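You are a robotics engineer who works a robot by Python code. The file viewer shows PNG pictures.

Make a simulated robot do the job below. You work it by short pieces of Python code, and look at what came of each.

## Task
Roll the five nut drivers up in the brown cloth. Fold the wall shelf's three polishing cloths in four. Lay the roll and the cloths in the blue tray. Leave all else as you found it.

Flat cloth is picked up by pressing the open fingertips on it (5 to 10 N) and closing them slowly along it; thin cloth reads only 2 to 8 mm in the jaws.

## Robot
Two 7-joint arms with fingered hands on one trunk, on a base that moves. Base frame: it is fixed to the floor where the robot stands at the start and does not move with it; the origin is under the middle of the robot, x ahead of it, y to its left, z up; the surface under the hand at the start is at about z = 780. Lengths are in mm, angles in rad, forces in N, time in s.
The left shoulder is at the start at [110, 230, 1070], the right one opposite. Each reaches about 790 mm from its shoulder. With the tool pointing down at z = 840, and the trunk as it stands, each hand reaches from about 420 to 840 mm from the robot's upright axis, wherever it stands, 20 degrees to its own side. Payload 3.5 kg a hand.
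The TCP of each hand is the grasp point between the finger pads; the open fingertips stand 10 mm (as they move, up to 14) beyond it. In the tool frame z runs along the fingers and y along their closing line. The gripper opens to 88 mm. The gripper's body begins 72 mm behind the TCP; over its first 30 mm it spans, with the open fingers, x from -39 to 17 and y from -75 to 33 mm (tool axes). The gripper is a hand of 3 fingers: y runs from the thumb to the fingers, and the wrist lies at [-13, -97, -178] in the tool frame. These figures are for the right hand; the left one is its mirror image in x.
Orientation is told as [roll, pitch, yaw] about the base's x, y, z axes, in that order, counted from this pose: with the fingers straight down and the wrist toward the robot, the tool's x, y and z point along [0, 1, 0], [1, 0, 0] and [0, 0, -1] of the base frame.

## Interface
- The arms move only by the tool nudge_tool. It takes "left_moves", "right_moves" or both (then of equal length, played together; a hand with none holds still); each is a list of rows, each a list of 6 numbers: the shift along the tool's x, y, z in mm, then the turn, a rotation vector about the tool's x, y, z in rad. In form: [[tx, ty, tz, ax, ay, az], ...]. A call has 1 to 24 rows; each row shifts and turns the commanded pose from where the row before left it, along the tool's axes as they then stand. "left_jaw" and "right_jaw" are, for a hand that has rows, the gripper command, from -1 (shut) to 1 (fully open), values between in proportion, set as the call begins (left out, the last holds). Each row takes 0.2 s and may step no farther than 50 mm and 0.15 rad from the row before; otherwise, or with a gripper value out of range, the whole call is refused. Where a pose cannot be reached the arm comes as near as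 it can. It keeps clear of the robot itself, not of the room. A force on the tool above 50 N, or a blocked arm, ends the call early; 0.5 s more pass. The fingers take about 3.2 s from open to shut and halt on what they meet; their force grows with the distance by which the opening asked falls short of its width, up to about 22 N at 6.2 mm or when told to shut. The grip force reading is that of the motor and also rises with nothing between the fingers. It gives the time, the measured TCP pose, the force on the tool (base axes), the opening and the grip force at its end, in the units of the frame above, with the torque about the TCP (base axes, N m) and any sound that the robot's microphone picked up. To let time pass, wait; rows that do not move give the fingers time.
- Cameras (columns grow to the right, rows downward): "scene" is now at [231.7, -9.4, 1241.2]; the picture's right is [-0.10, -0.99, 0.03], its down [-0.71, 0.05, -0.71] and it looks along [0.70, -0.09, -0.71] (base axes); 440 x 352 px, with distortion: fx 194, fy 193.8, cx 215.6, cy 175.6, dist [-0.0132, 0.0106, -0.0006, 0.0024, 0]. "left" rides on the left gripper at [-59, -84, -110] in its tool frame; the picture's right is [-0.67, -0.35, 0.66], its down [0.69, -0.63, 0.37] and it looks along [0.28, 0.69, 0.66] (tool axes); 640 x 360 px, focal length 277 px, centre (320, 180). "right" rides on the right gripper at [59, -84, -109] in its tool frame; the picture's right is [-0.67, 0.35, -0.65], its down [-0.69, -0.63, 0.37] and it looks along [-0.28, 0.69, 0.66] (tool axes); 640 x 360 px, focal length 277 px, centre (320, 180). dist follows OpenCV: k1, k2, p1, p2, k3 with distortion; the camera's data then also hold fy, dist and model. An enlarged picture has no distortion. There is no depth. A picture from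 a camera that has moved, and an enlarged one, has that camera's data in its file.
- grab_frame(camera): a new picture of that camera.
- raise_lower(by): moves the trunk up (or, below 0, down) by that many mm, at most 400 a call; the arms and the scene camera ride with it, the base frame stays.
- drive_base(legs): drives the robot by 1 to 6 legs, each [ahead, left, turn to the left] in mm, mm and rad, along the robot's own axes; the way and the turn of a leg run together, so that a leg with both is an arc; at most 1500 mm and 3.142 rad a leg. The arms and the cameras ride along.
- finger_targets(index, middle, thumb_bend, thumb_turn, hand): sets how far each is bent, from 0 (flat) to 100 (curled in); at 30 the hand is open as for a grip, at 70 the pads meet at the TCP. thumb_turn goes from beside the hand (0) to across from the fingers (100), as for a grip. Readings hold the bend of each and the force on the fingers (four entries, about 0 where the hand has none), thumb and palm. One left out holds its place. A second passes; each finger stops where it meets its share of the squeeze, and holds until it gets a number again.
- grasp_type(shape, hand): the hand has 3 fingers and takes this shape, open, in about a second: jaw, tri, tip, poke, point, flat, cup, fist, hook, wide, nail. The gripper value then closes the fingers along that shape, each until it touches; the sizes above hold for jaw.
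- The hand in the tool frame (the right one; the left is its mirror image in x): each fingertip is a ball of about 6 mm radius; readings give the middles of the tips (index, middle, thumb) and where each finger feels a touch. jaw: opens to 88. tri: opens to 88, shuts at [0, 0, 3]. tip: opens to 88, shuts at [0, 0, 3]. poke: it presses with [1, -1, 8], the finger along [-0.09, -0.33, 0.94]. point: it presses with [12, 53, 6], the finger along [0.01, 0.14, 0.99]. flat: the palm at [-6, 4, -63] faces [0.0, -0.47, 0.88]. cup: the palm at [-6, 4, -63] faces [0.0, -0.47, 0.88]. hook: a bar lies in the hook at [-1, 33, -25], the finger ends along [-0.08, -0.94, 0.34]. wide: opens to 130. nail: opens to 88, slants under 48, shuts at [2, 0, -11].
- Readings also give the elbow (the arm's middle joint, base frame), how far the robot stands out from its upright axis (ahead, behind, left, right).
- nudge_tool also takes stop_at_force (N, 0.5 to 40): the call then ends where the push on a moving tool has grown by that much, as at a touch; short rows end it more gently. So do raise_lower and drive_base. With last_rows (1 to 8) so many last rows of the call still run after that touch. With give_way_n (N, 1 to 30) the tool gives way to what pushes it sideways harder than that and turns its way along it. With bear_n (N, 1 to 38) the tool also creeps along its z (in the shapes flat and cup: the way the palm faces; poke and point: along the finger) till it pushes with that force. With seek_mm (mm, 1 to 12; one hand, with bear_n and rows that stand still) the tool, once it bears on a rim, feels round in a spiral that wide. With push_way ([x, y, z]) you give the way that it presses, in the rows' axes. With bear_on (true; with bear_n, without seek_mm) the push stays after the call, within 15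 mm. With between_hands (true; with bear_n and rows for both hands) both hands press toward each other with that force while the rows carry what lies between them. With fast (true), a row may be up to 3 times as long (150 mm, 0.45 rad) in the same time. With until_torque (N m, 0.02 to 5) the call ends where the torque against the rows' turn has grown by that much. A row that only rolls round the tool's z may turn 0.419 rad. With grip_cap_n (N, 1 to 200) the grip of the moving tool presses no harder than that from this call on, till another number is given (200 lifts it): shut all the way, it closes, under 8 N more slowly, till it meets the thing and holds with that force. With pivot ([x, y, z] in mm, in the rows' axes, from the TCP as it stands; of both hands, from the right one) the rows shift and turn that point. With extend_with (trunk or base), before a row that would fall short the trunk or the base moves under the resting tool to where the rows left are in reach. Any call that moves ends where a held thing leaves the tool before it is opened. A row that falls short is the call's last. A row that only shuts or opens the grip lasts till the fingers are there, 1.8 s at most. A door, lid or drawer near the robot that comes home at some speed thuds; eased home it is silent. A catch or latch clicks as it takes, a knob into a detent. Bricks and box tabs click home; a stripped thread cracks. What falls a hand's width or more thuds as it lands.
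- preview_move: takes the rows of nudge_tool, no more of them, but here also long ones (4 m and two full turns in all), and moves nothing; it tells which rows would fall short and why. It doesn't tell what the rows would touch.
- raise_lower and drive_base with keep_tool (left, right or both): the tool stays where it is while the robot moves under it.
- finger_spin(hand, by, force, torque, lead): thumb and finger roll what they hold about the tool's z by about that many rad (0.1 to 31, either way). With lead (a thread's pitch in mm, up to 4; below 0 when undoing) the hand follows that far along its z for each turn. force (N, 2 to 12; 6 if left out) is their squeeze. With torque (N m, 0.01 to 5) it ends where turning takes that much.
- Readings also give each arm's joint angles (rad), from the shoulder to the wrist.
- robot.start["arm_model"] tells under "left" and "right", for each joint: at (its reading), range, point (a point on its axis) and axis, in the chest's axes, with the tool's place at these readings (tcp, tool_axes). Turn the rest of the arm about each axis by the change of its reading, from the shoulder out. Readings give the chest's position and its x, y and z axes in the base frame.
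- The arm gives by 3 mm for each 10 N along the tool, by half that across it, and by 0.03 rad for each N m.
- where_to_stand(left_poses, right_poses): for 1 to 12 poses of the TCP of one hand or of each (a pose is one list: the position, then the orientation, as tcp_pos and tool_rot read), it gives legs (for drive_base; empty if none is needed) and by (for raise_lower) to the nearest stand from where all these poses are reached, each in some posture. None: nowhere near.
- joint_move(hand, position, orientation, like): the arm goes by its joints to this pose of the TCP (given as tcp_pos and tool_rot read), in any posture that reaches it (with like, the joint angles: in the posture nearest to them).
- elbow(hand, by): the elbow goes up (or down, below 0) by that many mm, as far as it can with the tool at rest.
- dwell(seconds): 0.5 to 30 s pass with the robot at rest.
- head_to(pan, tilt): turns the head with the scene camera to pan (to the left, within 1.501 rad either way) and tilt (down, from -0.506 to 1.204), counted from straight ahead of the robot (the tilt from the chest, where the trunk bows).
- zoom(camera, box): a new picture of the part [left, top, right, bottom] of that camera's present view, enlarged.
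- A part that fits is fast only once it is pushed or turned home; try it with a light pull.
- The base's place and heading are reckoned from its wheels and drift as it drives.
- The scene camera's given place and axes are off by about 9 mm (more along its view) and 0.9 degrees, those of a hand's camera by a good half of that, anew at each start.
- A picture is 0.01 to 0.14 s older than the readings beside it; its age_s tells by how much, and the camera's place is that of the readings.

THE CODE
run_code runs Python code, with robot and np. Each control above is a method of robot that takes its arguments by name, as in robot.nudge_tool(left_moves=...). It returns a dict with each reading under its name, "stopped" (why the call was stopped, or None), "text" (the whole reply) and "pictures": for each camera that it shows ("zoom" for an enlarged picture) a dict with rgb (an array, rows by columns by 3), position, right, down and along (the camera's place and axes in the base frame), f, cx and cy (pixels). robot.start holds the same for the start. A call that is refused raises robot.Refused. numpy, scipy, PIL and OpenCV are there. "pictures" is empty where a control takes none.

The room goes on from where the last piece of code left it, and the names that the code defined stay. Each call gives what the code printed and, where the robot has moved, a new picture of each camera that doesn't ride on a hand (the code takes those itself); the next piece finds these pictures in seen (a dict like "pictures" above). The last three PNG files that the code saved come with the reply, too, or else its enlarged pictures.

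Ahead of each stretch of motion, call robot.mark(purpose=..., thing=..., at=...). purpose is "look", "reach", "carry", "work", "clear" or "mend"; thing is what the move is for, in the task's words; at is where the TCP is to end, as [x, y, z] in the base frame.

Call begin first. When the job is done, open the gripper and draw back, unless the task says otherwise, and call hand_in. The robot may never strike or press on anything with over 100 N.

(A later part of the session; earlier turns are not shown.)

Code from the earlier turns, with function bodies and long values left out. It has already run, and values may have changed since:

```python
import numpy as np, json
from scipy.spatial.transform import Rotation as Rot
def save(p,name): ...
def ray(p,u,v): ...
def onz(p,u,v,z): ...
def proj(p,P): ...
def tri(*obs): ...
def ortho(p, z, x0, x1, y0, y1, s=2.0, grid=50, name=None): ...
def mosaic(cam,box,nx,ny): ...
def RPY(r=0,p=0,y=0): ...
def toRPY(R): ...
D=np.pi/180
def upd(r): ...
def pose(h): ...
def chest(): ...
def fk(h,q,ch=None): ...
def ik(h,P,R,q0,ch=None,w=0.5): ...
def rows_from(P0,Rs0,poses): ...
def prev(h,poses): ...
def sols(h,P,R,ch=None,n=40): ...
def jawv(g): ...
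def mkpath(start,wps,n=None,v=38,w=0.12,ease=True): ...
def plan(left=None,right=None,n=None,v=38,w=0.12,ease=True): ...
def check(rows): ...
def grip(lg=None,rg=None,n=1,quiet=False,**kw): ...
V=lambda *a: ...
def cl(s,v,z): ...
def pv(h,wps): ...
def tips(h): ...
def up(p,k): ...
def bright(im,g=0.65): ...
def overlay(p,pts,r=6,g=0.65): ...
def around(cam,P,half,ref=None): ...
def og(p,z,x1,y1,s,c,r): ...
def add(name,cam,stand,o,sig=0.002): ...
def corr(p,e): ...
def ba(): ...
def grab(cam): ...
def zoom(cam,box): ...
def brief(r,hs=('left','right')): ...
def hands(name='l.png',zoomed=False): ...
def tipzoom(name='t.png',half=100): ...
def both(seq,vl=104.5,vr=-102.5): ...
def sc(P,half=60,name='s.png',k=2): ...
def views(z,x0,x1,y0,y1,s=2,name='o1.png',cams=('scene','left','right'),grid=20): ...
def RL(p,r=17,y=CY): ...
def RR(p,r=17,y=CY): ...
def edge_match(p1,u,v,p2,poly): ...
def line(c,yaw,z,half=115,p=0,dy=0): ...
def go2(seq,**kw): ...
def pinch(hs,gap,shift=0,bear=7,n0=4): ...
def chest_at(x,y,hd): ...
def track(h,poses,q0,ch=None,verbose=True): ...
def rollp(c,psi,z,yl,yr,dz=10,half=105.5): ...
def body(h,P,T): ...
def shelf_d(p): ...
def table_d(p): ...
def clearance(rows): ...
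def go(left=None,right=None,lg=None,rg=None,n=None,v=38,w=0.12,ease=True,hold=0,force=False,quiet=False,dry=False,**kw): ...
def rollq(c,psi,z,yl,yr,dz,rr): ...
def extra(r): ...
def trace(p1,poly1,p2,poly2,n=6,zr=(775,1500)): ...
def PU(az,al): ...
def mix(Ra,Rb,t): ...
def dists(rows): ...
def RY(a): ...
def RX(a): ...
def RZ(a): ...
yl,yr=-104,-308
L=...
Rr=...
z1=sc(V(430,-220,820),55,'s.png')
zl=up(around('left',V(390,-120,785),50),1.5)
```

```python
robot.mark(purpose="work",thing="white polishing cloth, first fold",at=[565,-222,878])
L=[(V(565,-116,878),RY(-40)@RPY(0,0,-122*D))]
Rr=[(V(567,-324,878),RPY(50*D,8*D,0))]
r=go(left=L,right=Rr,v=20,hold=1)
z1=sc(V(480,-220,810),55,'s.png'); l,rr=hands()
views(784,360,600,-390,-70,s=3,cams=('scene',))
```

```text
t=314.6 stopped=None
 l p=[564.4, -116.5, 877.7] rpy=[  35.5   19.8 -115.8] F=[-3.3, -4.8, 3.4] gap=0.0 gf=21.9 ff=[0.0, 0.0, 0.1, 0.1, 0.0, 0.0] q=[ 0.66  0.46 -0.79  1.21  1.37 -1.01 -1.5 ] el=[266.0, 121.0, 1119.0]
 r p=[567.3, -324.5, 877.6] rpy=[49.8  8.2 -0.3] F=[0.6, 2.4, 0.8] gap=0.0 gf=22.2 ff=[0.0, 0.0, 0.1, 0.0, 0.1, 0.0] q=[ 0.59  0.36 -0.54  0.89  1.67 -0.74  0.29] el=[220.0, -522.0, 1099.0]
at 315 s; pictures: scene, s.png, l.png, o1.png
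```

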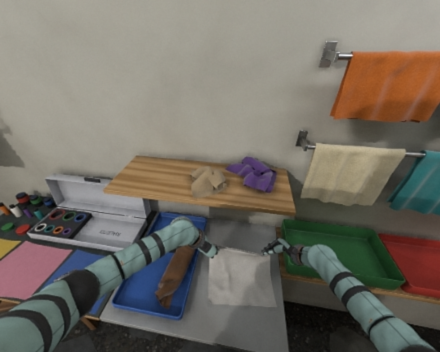

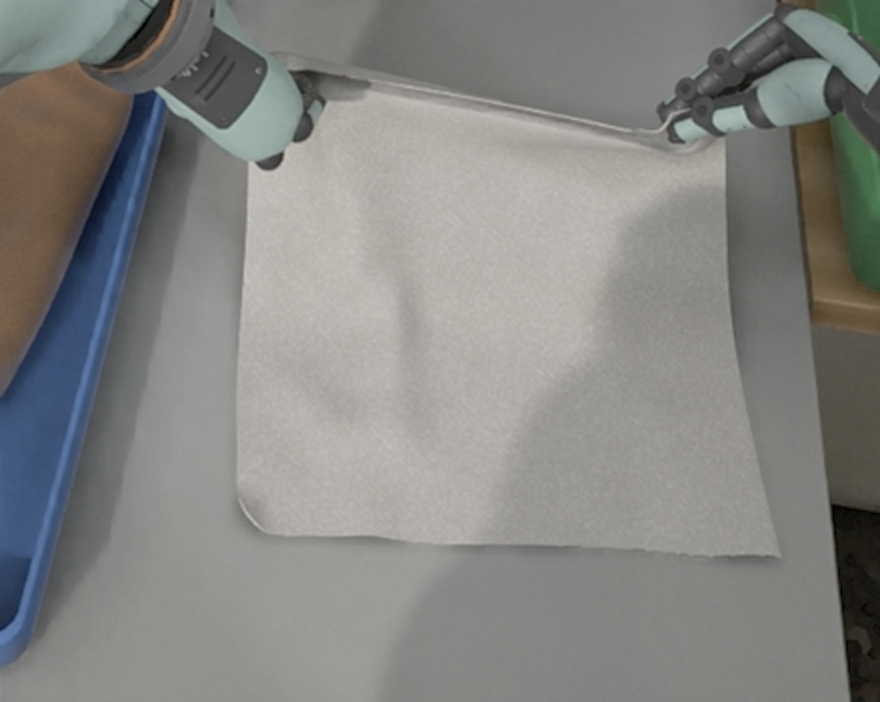

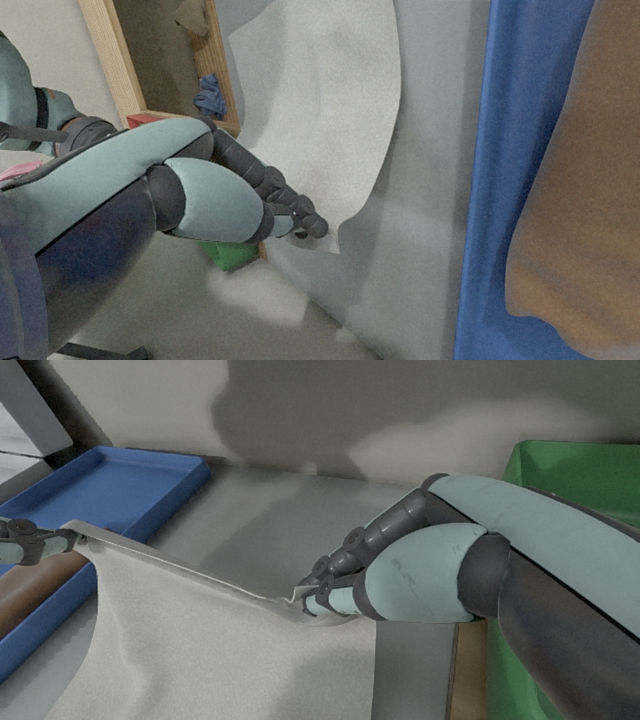

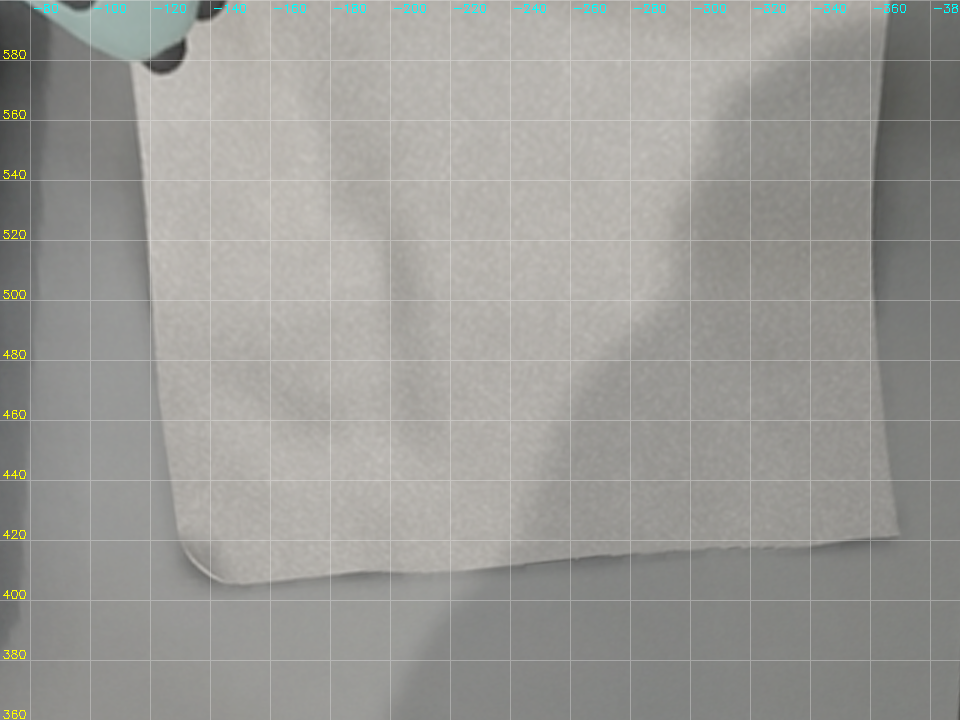

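```python
robot.mark(purpose="work",thing="white polishing cloth, first fold",at=[422,-250,799])
L=[(V(505,-131,876),RY(-30)@RPY(0,0,-122*D)),(V(446,-143,840),RY(-18)@RPY(0,0,-121*D)),(V(409,-148.5,798),RY(-8)@RPY(0,0,-120*D))]
Rr=[(V(520,-336,876),RPY(48*D,0,2*D)),(V(469,-346,842),RPY(45*D,-8*D,4*D)),(V(436,-351,802),RPY(42*D,-14*D,5*D))]
r=go(left=L,right=Rr,v=22,hold=1)
z1=sc(V(470,-245,790),50,'s.png'); l,rr=hands()
views(786,360,600,-400,-80,s=3,cams=('scene',))
```

```text
t=317.4 stopped=None
 l p=[410.7, -148.8, 798.7] rpy=[   6.7    3.9 -119.5] F=[-1.0, -4.0, 3.4] gap=0.0 gf=22.5 ff=[0.0, 0.0, 0.1, 0.0, 0.1, 0.0] q=[ 0.57  0.38 -0.92  1.16  1.67 -1.28 -1.24] el=[240.0, 102.0, 1090.0]
 r p=[436.9, -351.1, 802.8] rpy=[ 42.5 -14.1   5.2] F=[1.4, 0.3, 2.1] gap=0.0 gf=22.1 ff=[0.0, 0.0, 0.0, 0.0, 0.0, 0.1] q=[ 0.08  0.3  -0.32  1.19  1.86 -0.6  -0.65] el=[73.0, -522.0, 1035.0]
at 317 s; pictures: scene, s.png, l.png, o1.png
```

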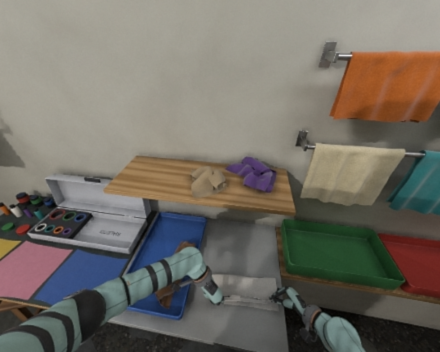

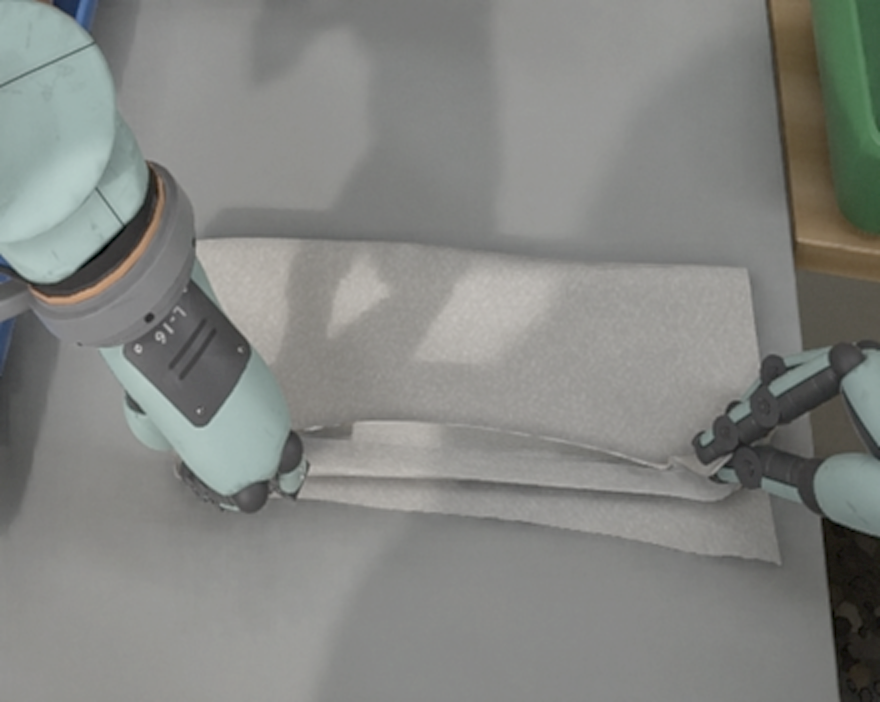

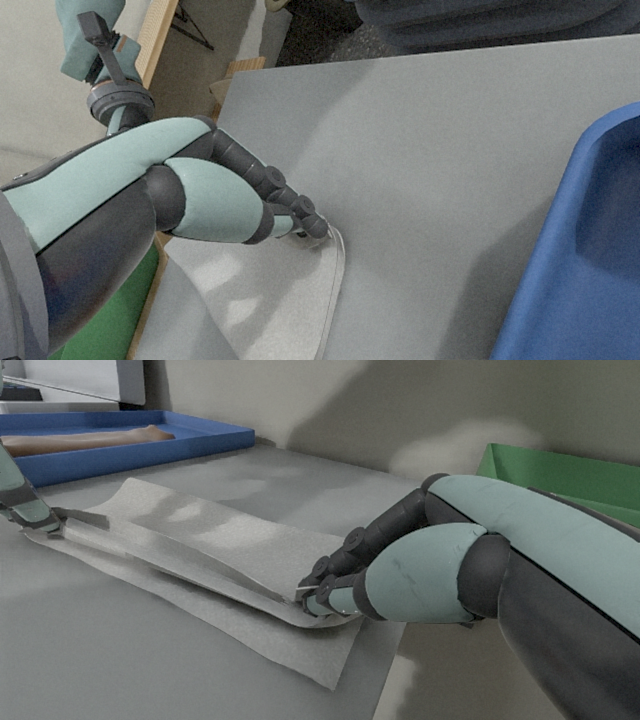

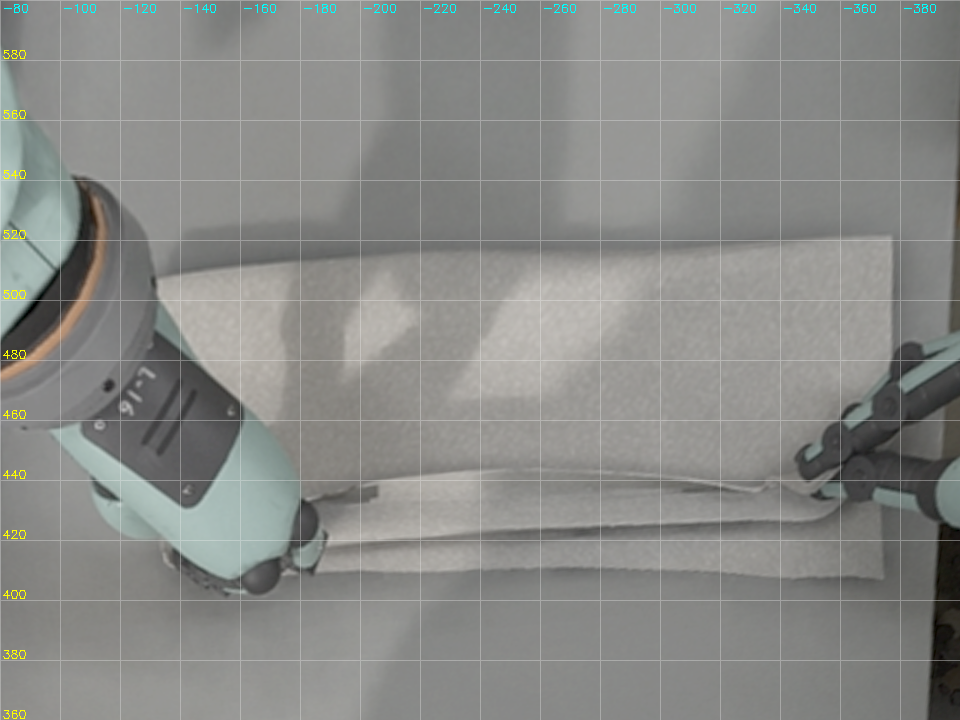

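```python
zr=up(zoom('right',[0,110,400,335]),1.5); zl=up(around('left',pose('left')[0],80),1.5)
save(bright(np.vstack([zr['rgb'],zl['rgb']])),'l.png')
zs=sc(V(425,-255,795),42,'s.png')
```

```text
at 317 s; pictures: l.png, s.png
```

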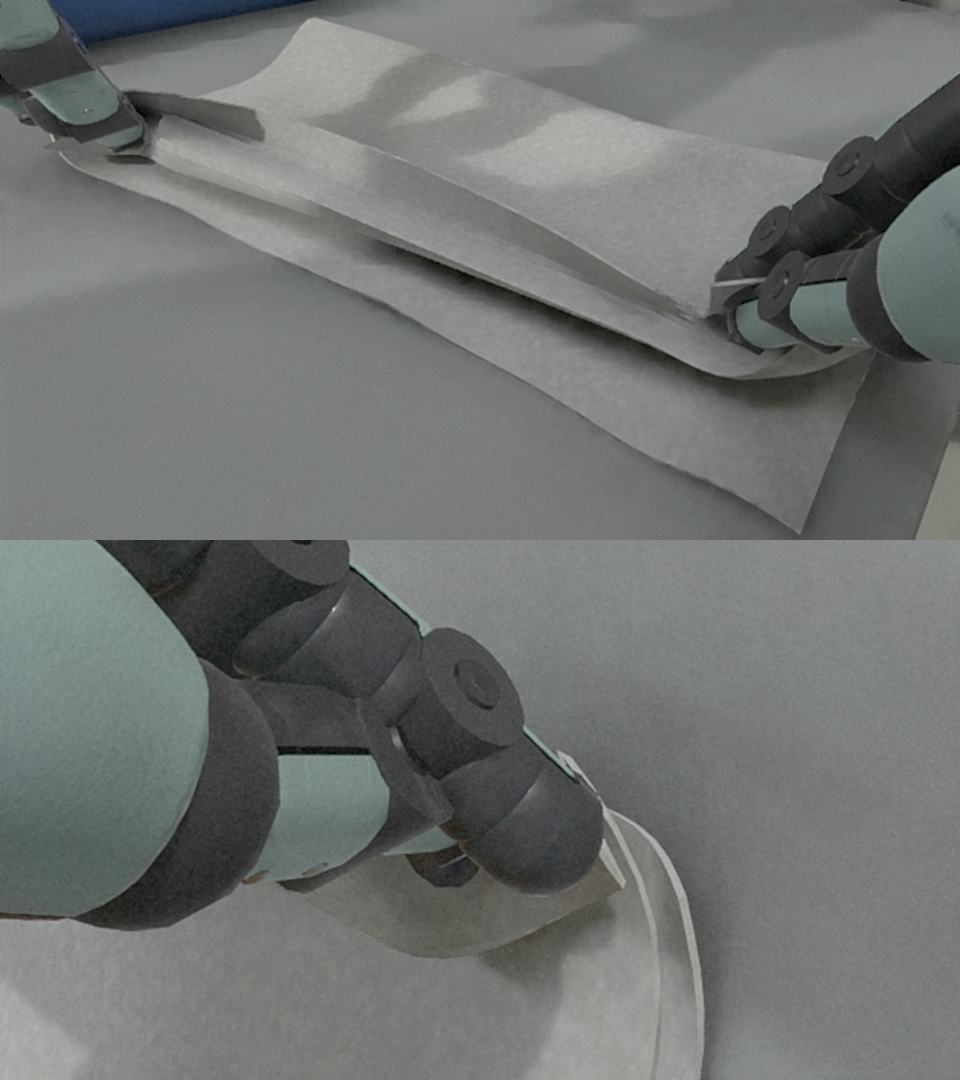

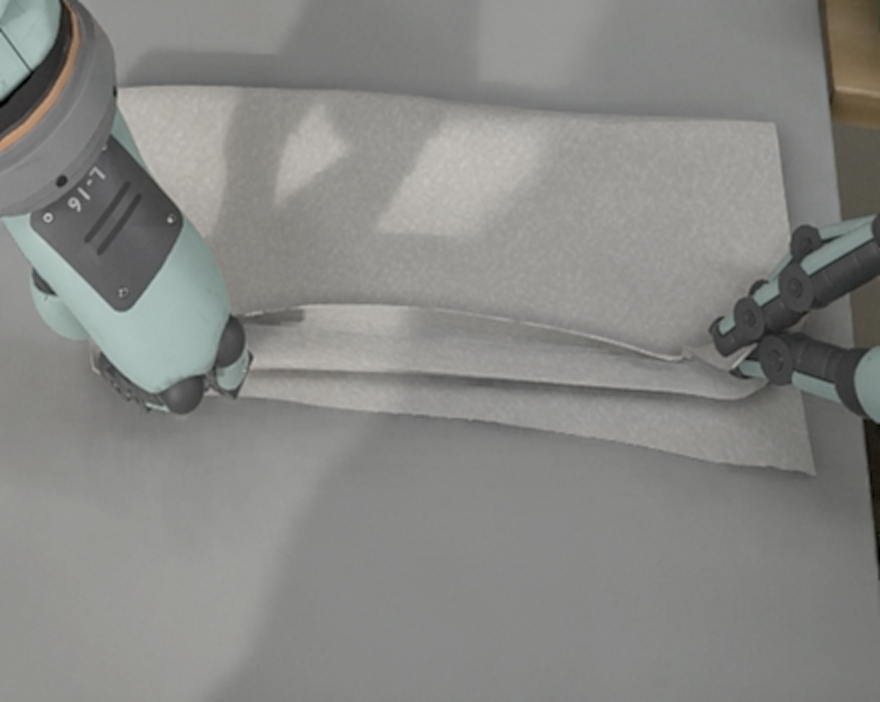

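```python
robot.mark(purpose="work",thing="white polishing cloth, first fold",at=[405,-250,802])
r=go(left=[(V(394,-153,800),RY(-8)@RPY(0,0,-124*D))],right=[(V(414,-350,803),RPY(40*D,-20*D,4*D))],v=10)
z1=sc(V(450,-250,790),45,'s0.png')
robot.mark(purpose="clear",thing="white polishing cloth",at=[405,-250,802])
r=grip(24,28,n=1)
z1=sc(V(450,-250,790),45,'s.png'); l,rr=hands()
```

```text
t=319.5 stopped=None
 l p=[394.7, -151.9, 799.0] rpy=[   6.7    4.5 -123.6] F=[-1.6, -1.3, 1.9] gap=0.0 gf=10.1 ff=[0.1, 0.0, 0.1, 0.1, 0.0, 0.0] q=[ 0.56  0.39 -0.94  1.21  1.66 -1.3  -1.24] el=[237.0, 105.0, 1089.0]
 r p=[414.4, -350.8, 802.2] rpy=[ 39.5 -20.    3.8] F=[0.5, -0.4, 0.9] gap=0.0 gf=22.9 ff=[0.0, 0.0, 0.0, 0.1, 0.1, 0.0] q=[-0.04  0.23 -0.26  1.28  1.87 -0.56 -0.85] el=[34.0, -505.0, 1028.0]
>> left_mean force: [-1.48, -0.51, 1.7]
right_mean force: [0.58, -1.06, 0.99]
t=321.3 stopped=None
 l p=[394.7, -151.9, 799.1] rpy=[   6.7    4.5 -123.6] F=[-1.4, -0.4, 1.8] gap=24.9 gf=0.1 ff=[0.1, 0.1, 0.0, 0.0, 0.0, 0.0] q=[ 0.56  0.39 -0.94  1.21  1.66 -1.3  -1.24] el=[237.0, 105.0, 1089.0]
 r p=[414.3, -350.3, 802.7] rpy=[ 39.4 -20.    3.8] F=[0.1, -1.1, 1.7] gap=27.1 gf=0.1 ff=[0.0, 0.1, 0.0, 0.0, 0.1, 0.0] q=[-0.04  0.24 -0.26  1.28  1.86 -0.56 -0.85] el=[34.0, -505.0, 1028.0]
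at 321 s; pictures: scene, s0.png, s.png, l.png
```

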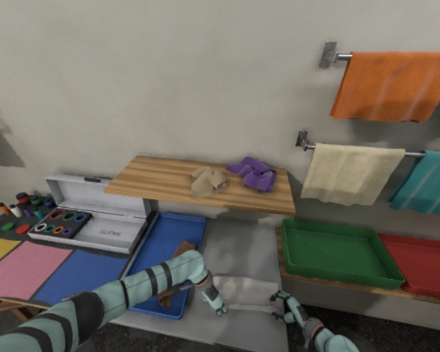

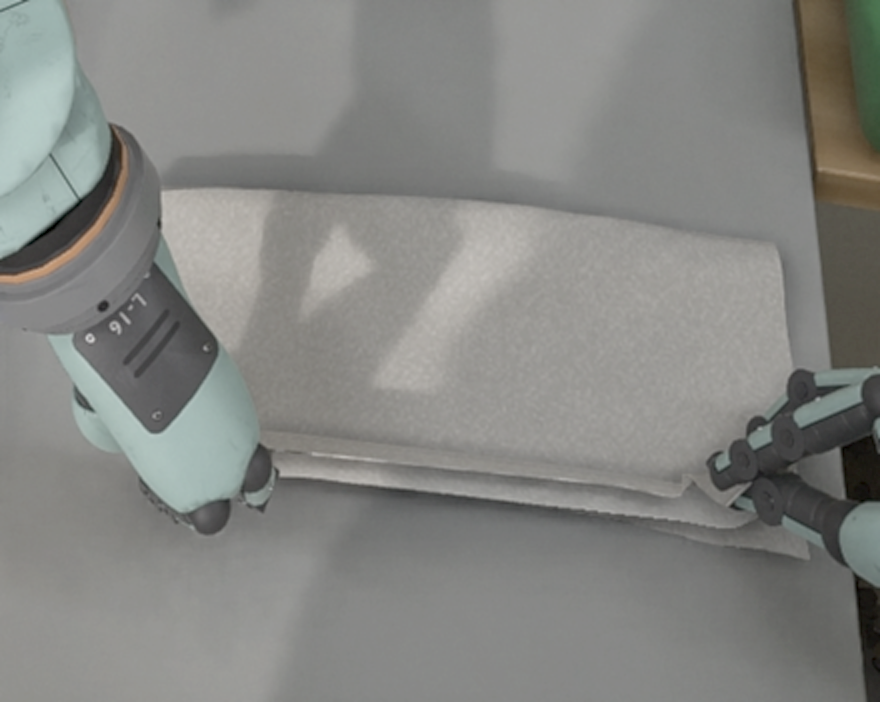

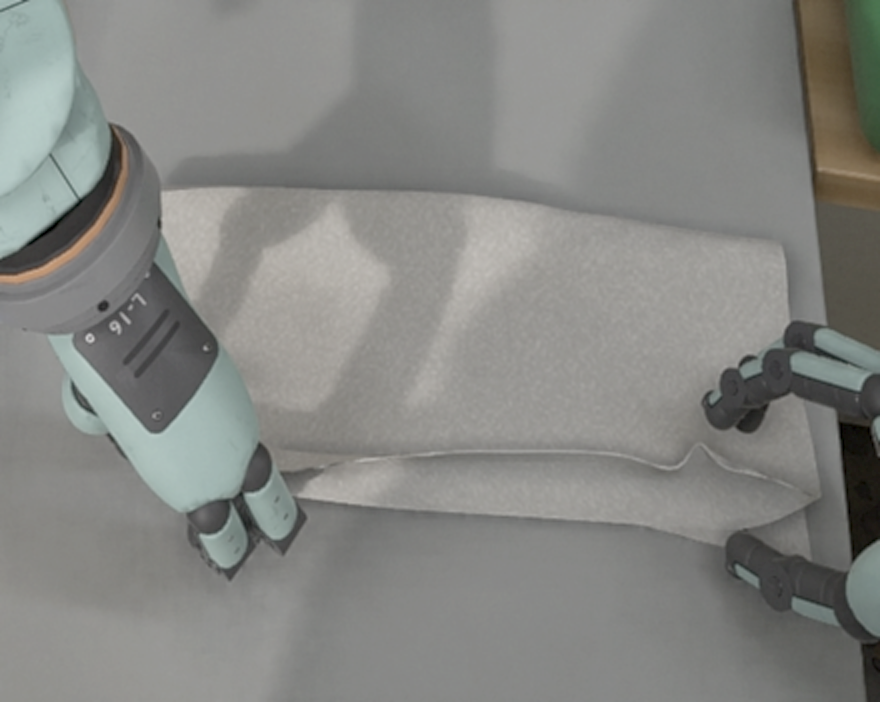

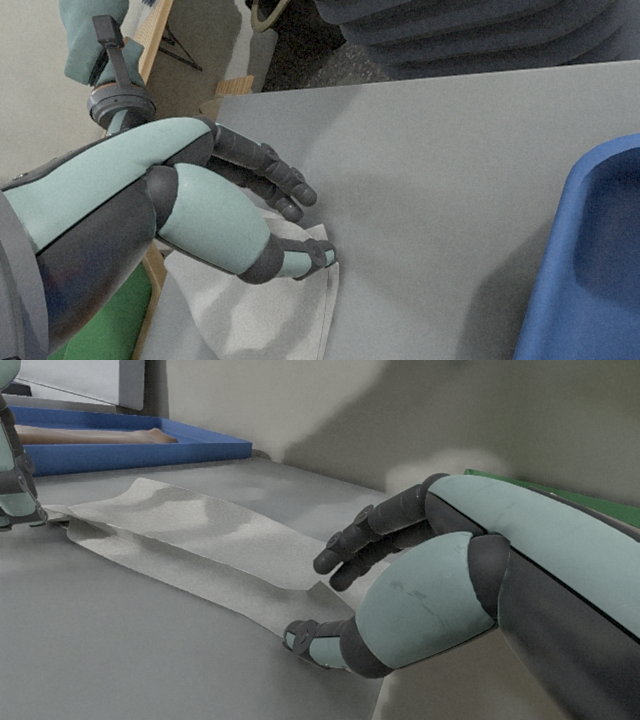

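```python
zr=up(zoom('right',[0,110,400,335]),1.5); zl=up(zoom('left',[160,180,420,330]),1.5)
save(bright(np.vstack([zr['rgb'],zl['rgb']])),'l.png')
print(tips('right'),tips('left'))
print(tri((z1,699,443),(rr,322,221)))
trace(z1,[(300,470),(400,456),(500,450),(600,452),(680,469)],rr,[(100,162),(160,178),(230,205),(280,230),(305,230)],6)
for uv in [(305,499),(450,512),(600,522),(720,536)]: print(onz(z1,*uv,788).round(1))
```

```text
[[ 432.3  -343.21  810.84]
 [ 435.55 -353.5   802.05]
 [ 395.71 -349.8   793.06]] [[ 381.27 -163.31  793.85]
 [ 393.24 -171.75  795.14]
 [ 405.88 -136.98  798.38]]
(array([ 426.51, -342.81,  802.11]), [4.1, 4.1])
[300. 470.] [ 406.2 -200.2  795.6] 7.5
[376. 459.] [ 406.4 -225.1  801.8] 0.0
[452. 453.] [ 411.6 -252.   801.6] 0.2
[529. 451.] [ 416.5 -279.3  798.6] 0.2
[605. 453.] [ 419.8 -306.8  795.5] 0.1
[680. 469.] [ 416.4 -332.2  798.4] 0.3
[ 396.4 -201.3  788. ]
[ 398.  -252.3  788. ]
[ 400.7 -304.7  788. ]
[ 401.1 -346.1  788. ]
at 321 s; pictures: l.png
```

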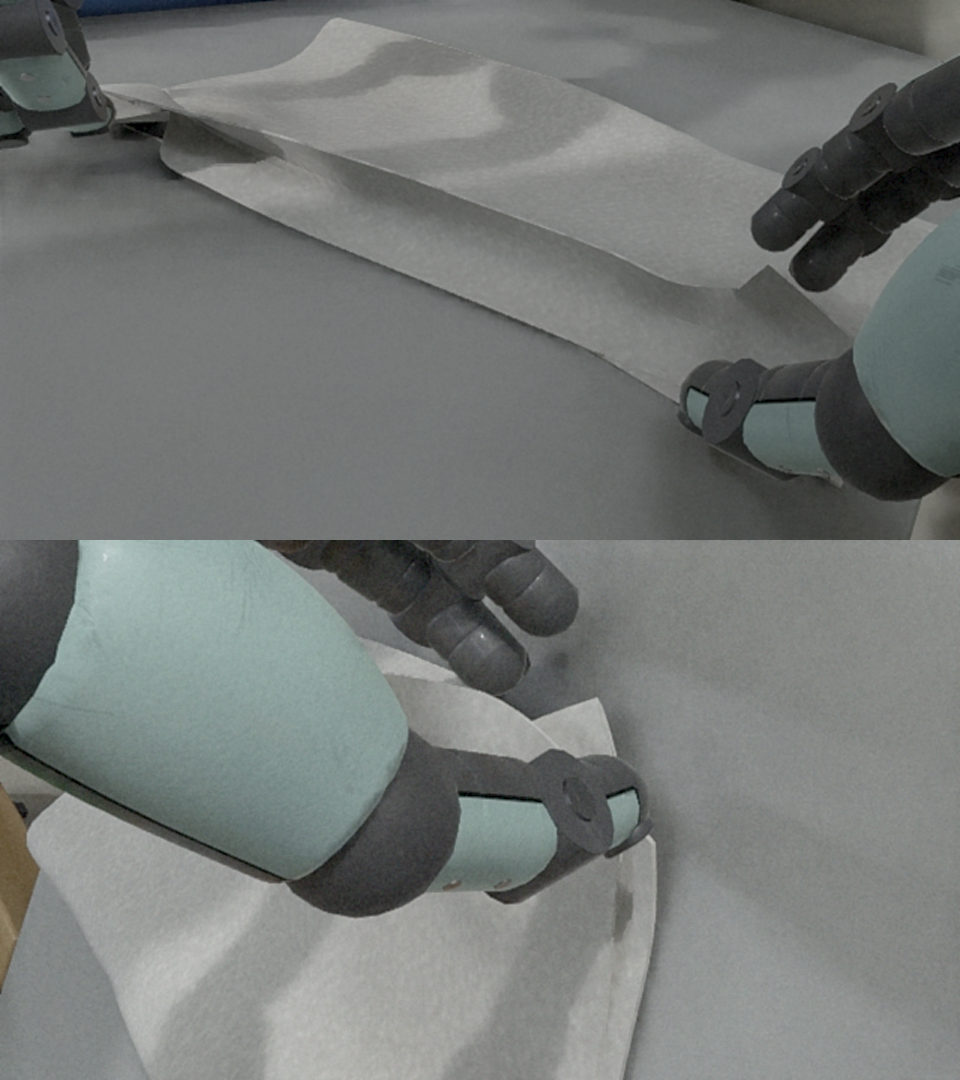

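```python
robot.mark(purpose="mend",thing="white polishing cloth, upper edge",at=[385,-150,835])
L=[(V(390,-152,822),RY(-10)@RPY(0,0,-112*D)),(V(383,-150,838),RY(-15)@RPY(0,0,-60*D)),(V(385,-150,835),RY(-20)@RPY(-10*D,0,-10*D))]
r=go(left=L,lg=36,hold=1)
z1=sc(V(420,-200,790),32,'s.png'); l,rr=hands()
zl=up(around('left',V(410,-170,790),110),1.5); save(bright(zl['rgb']),'t.png')
```

```text
t=326.1 stopped=None
 l p=[385.6, -150.6, 835.6] rpy=[ -6.1 -19.7 -10.8] F=[-2.2, -0.8, 2.2] gap=35.7 gf=0.0 ff=[0.0, 0.1, 0.0, 0.1, 0.0, 0.0] q=[-0.31 -0.08 -0.39  1.72 -0.12 -0.54  0.36] el=[-20.0, 6.0, 1030.0]
at 326 s; pictures: scene, s.png, l.png, t.png
```

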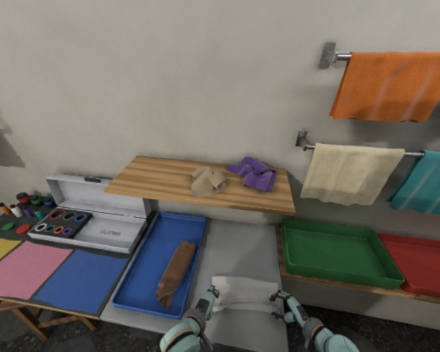

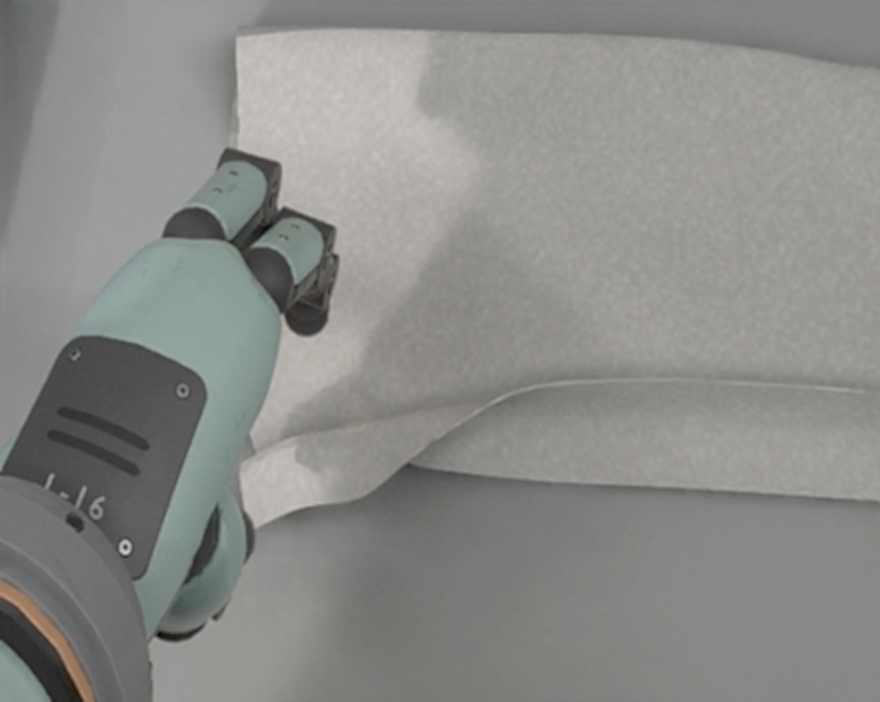

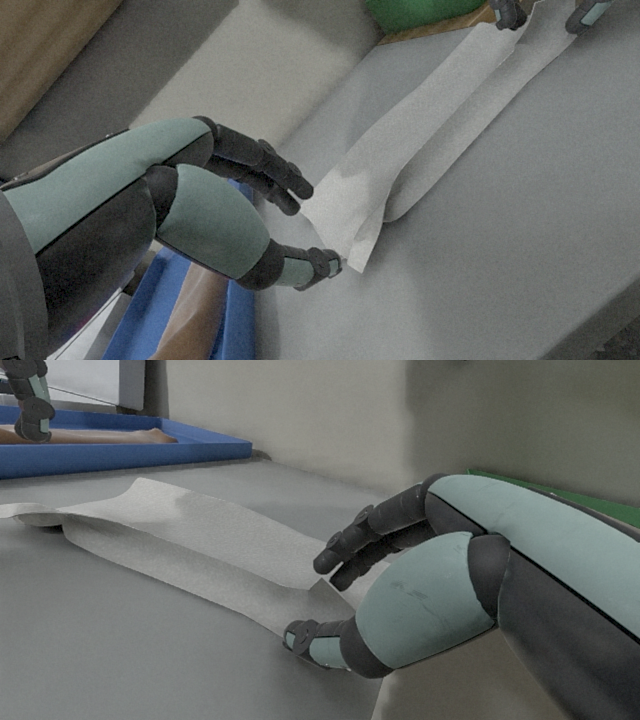

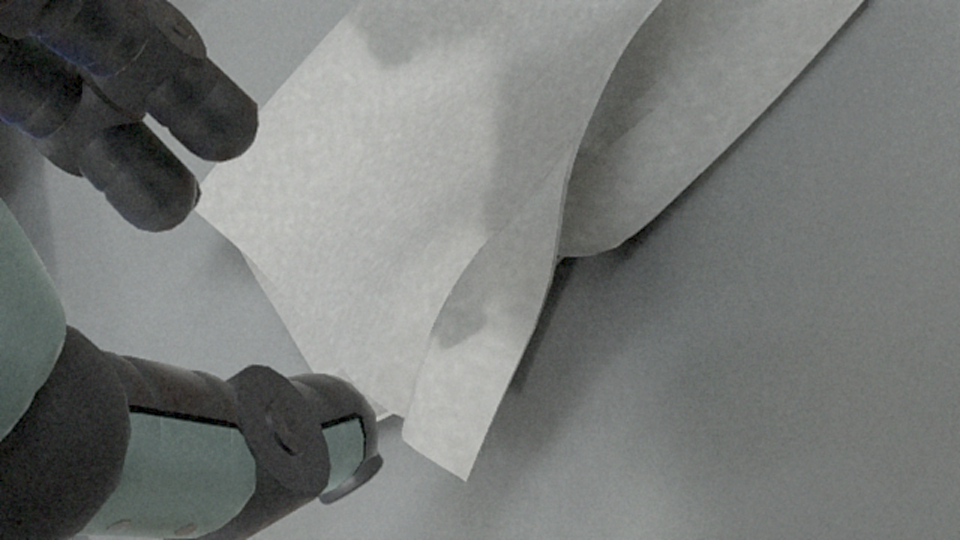

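```python
trace(z1,[(255,527),(290,511),(320,503),(360,497),(410,462),(470,420),(540,385)],zl,[(468,480),(485,435),(500,400),(535,325),(555,265),(570,180),(600,90),(660,0)],8)
trace(z1,[(243,462),(300,436),(360,422),(420,410)],zl,[(402,435),(415,385),(435,325),(470,260),(520,208),(560,170)],5)
rz=up(zoom('right',[0,120,130,193]),1.5); save(bright(rz['rgb']),'r.png')
print('B',tri((zl,468,480),(rr,0,157)))
views(786,340,560,-400,-80,s=3,cams=('scene',))
```

```text
[255. 527.] [ 375.3 -153.8  796.5] 0.0
[297. 509.] [ 379.8 -163.7  797.7] 0.1
[342. 500.] [ 381.7 -174.5  801.5] 0.1
[383. 481.] [ 385.4 -184.1  805.6] 0.1
[421. 454.] [ 391.5 -192.9  807.1] 0.1
[459. 428.] [ 398.4 -202.   806.8] 0.1
[499. 406.] [ 405.6 -211.7  803.6] 0.0
[540. 385.] [ 413.5 -220.9  799.3] 2.4
[243. 462.] [ 388.1 -149.4  798.7] 0.1
[285. 443.] [ 392.2 -159.4  802.1] 0.0
[329. 429.] [ 395.8 -170.   803.6] 0.0
[375. 419.] [ 400.3 -181.   800.7] 0.1
[420. 410.] [ 405.3 -190.9  796.5] 2.6
B (array([ 384.25, -148.83,  788.62]), [1.6, 1.6])
at 326 s; pictures: r.png, o1.png
```

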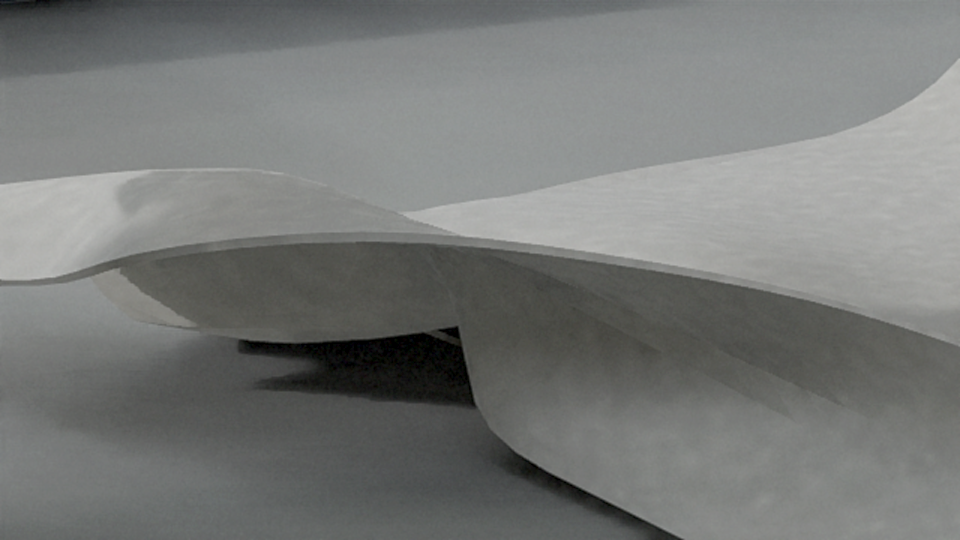

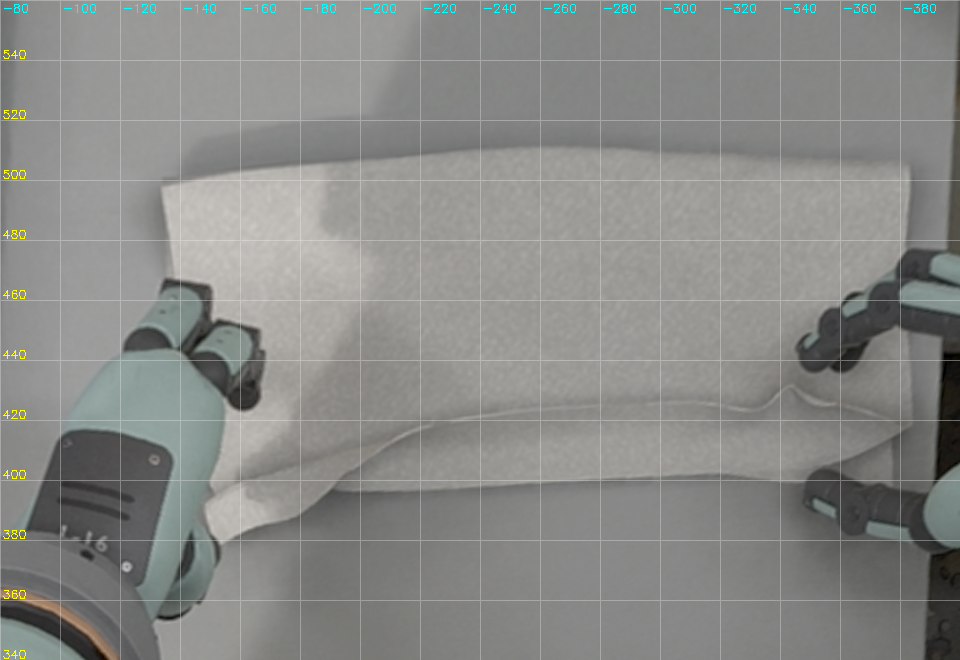

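```python
robot.mark(purpose="mend",thing="white polishing cloth, upper edge",at=[388,-166,801])
RL=RPY(0,-30*D,-3*D); RR=RPY(10*D,0,8*D)
L=[(V(380,-163,815),RL),(V(382,-166,803),RL),(V(387,-166,801),RL)]
Rr=[(V(416,-351,804),mix(pose('right')[1],RR,0.5)),(V(414,-351,801),RR),(V(413,-351,799.5),RR)]
r=go(left=L,right=Rr,lg=24,rg=36,v=12,hold=1,force=False,dry=True)
```

```text
PREVIEW: every row is in reach clearance (shelf,table,wall) {'left': (244, 44, 396), 'right': (203, 35, 329)} rows 8
at 326 s; pictures: scene
```

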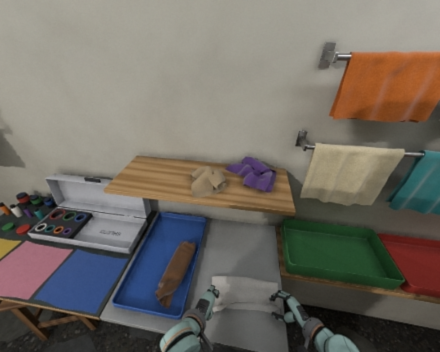

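```python
r=go(left=L,right=Rr,lg=24,rg=36,v=12,hold=1)
a,b=tipzoom('t.png',110); print(tips('left'),tips('right'))
```

```text
t=329.0 stopped=None
 l p=[387.1, -166.1, 801.0] rpy=[  0.  -29.9  -2.8] F=[-1.9, -1.2, 3.2] gap=22.8 gf=0.0 ff=[0.0, 0.0, 0.0, 0.0, 0.1, 0.1] q=[ 0.02  0.21 -0.99  1.42 -0.88 -1.06  1.95] el=[73.0, 77.0, 1024.0]
 r p=[413.1, -350.5, 799.4] rpy=[10.3  0.   8. ] F=[2.1, -1.6, -0.9] gap=34.0 gf=0.0 ff=[0.0, 0.0, 0.1, 0.0, 0.0, 0.1] q=[ 0.03  0.22 -0.4   1.55  0.48 -0.95  0.51] el=[55.0, -498.0, 1028.0]
[[ 404.23 -171.85  806.27]
 [ 405.23 -157.88  807.72]
 [ 371.79 -165.85  788.5 ]] [[ 436.11 -341.07  797.57]
 [ 438.41 -355.25  794.95]
 [ 388.31 -353.05  796.52]]
at 329 s; pictures: scene, t.png
```

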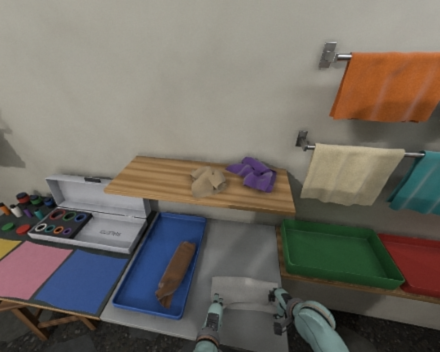

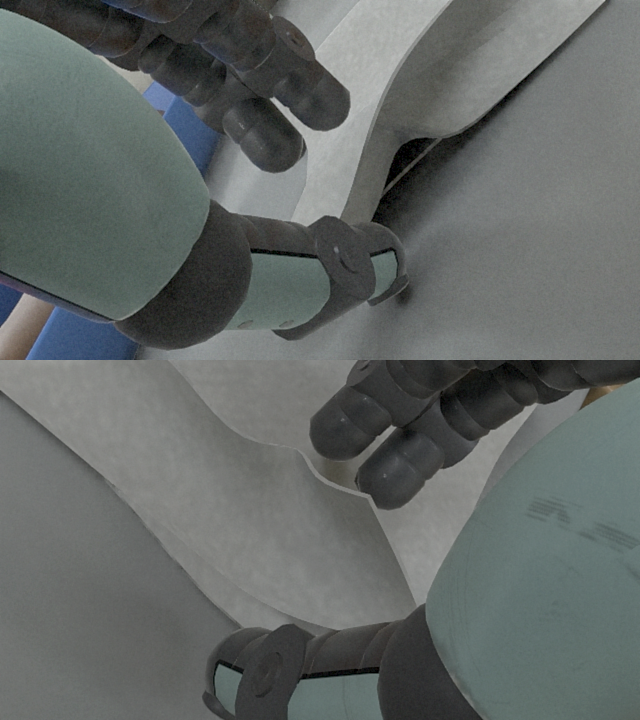

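```python
r=grip(0,0,n=1)
a,b=tipzoom('t.png',110)
```

```text
>> left_mean force: [-2.02, -1.52, 2.93]
right_mean force: [2.07, -1.6, -0.92]
t=331.3 stopped=None
 l p=[387.5, -165.5, 800.8] rpy=[  0.  -29.9  -2.8] F=[-1.8, -1.5, 2.9] gap=0.0 gf=21.8 ff=[0.0, 0.0, 0.0, 0.0, 0.0, 0.0] q=[ 0.02  0.21 -0.99  1.42 -0.88 -1.06  1.95] el=[74.0, 77.0, 1024.0]
 r p=[413.1, -350.3, 799.5] rpy=[10.4  0.   8. ] F=[2.0, -1.7, -1.0] gap=0.0 gf=21.7 ff=[0.1, 0.1, 0.1, 0.0, 0.0, 0.1] q=[ 0.03  0.22 -0.4   1.55  0.48 -0.95  0.5 ] el=[55.0, -498.0, 1028.0]
at 331 s; pictures: scene, t.png
```

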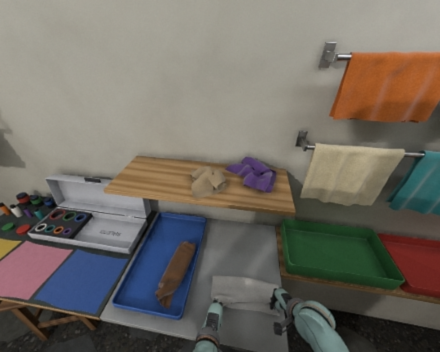

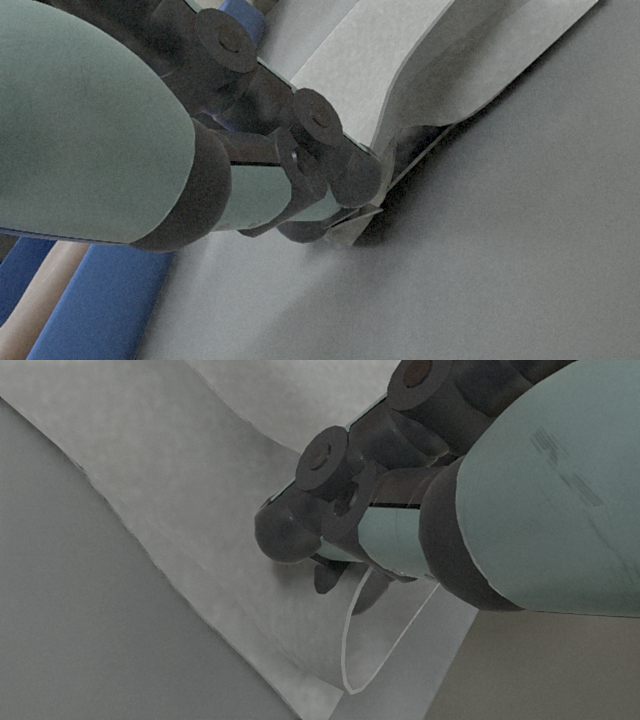

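```python
robot.mark(purpose="mend",thing="white polishing cloth, upper edge",at=[505,-255,885])
L=[(V(420,-161,838),RPY(0,-25*D,-3*D)),(V(462,-157,872),RPY(-5*D,-20*D,-3*D)),(V(505,-155,886),RPY(-5*D,-15*D,-3*D))]
Rr=[(V(432,-352,840),RPY(10*D,-10*D,6*D)),(V(468,-353,874),RPY(10*D,-15*D,4*D)),(V(510,-354,888),RPY(10*D,-15*D,3*D))]
r=go(left=L,right=Rr,v=24,hold=1)
z1=sc(V(470,-250,820),45,'s.png'); l,rr=hands(); a,b=tipzoom('t.png',110)
```

```text
t=334.6 stopped=None
 l p=[503.7, -155.1, 885.7] rpy=[ -5.2 -15.1  -3.1] F=[-1.3, -1.0, 1.4] gap=0.0 gf=3.1 ff=[0.0, 0.0, 0.0, 0.1, 0.0, 0.0] q=[ 0.32  0.29 -0.76  1.59  0.02 -1.12  1.36] el=[171.0, 93.0, 1049.0]
 r p=[510.3, -353.4, 888.0] rpy=[  9.9 -15.3   3.1] F=[-1.4, -1.6, 1.5] gap=0.0 gf=22.2 ff=[0.0, 0.0, 0.0, 0.0, 0.0, 0.0] q=[ 0.17  0.21 -0.35  1.59  0.33 -0.86  0.62] el=[100.0, -495.0, 1035.0]
at 335 s; pictures: scene, s.png, l.png, t.png
```

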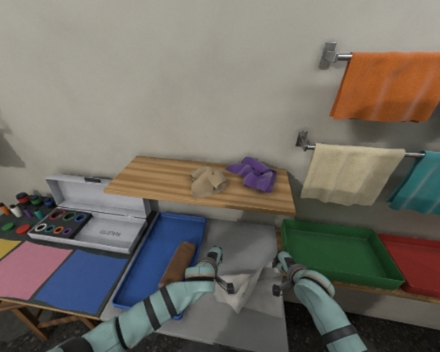

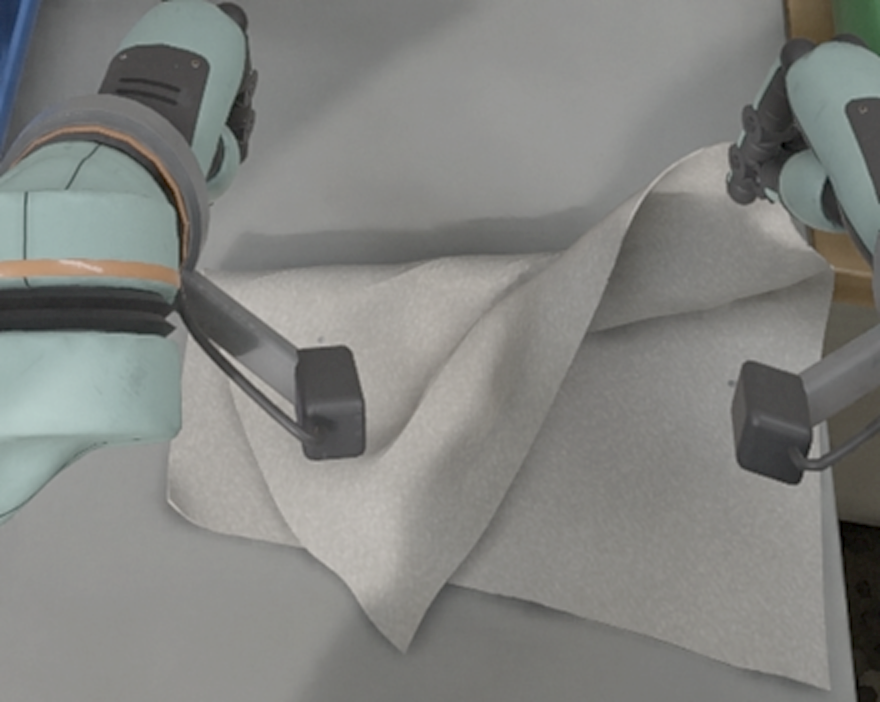

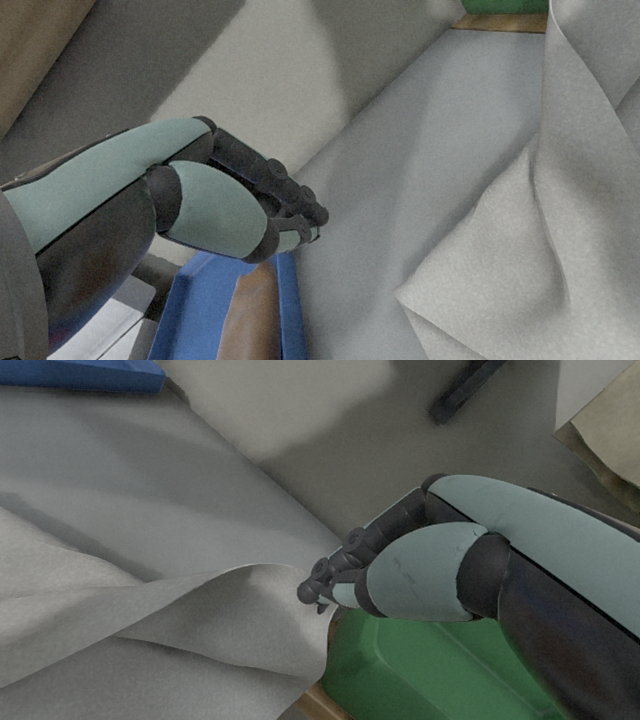

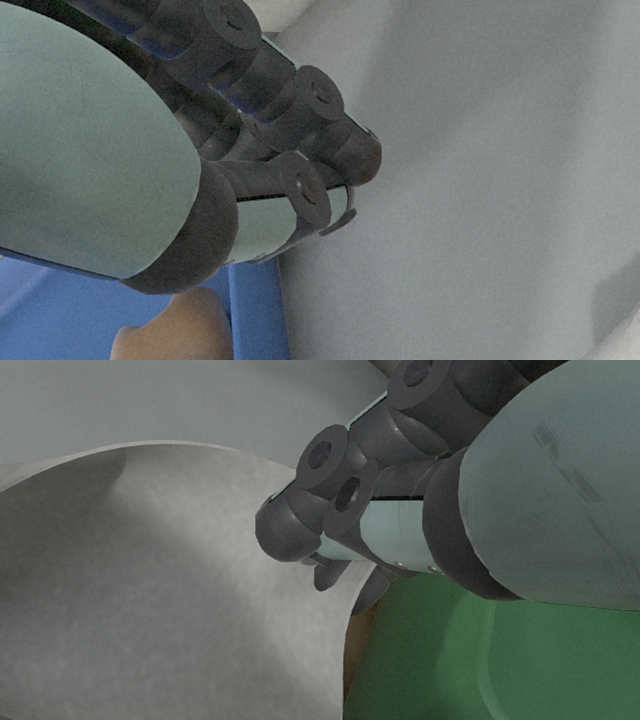

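```python
views(785,330,570,-400,-80,s=3,cams=('scene',))
zs=sc(V(395,-235,790),22,'s.png')
```

```text
at 335 s; pictures: o1.png, s.png
```

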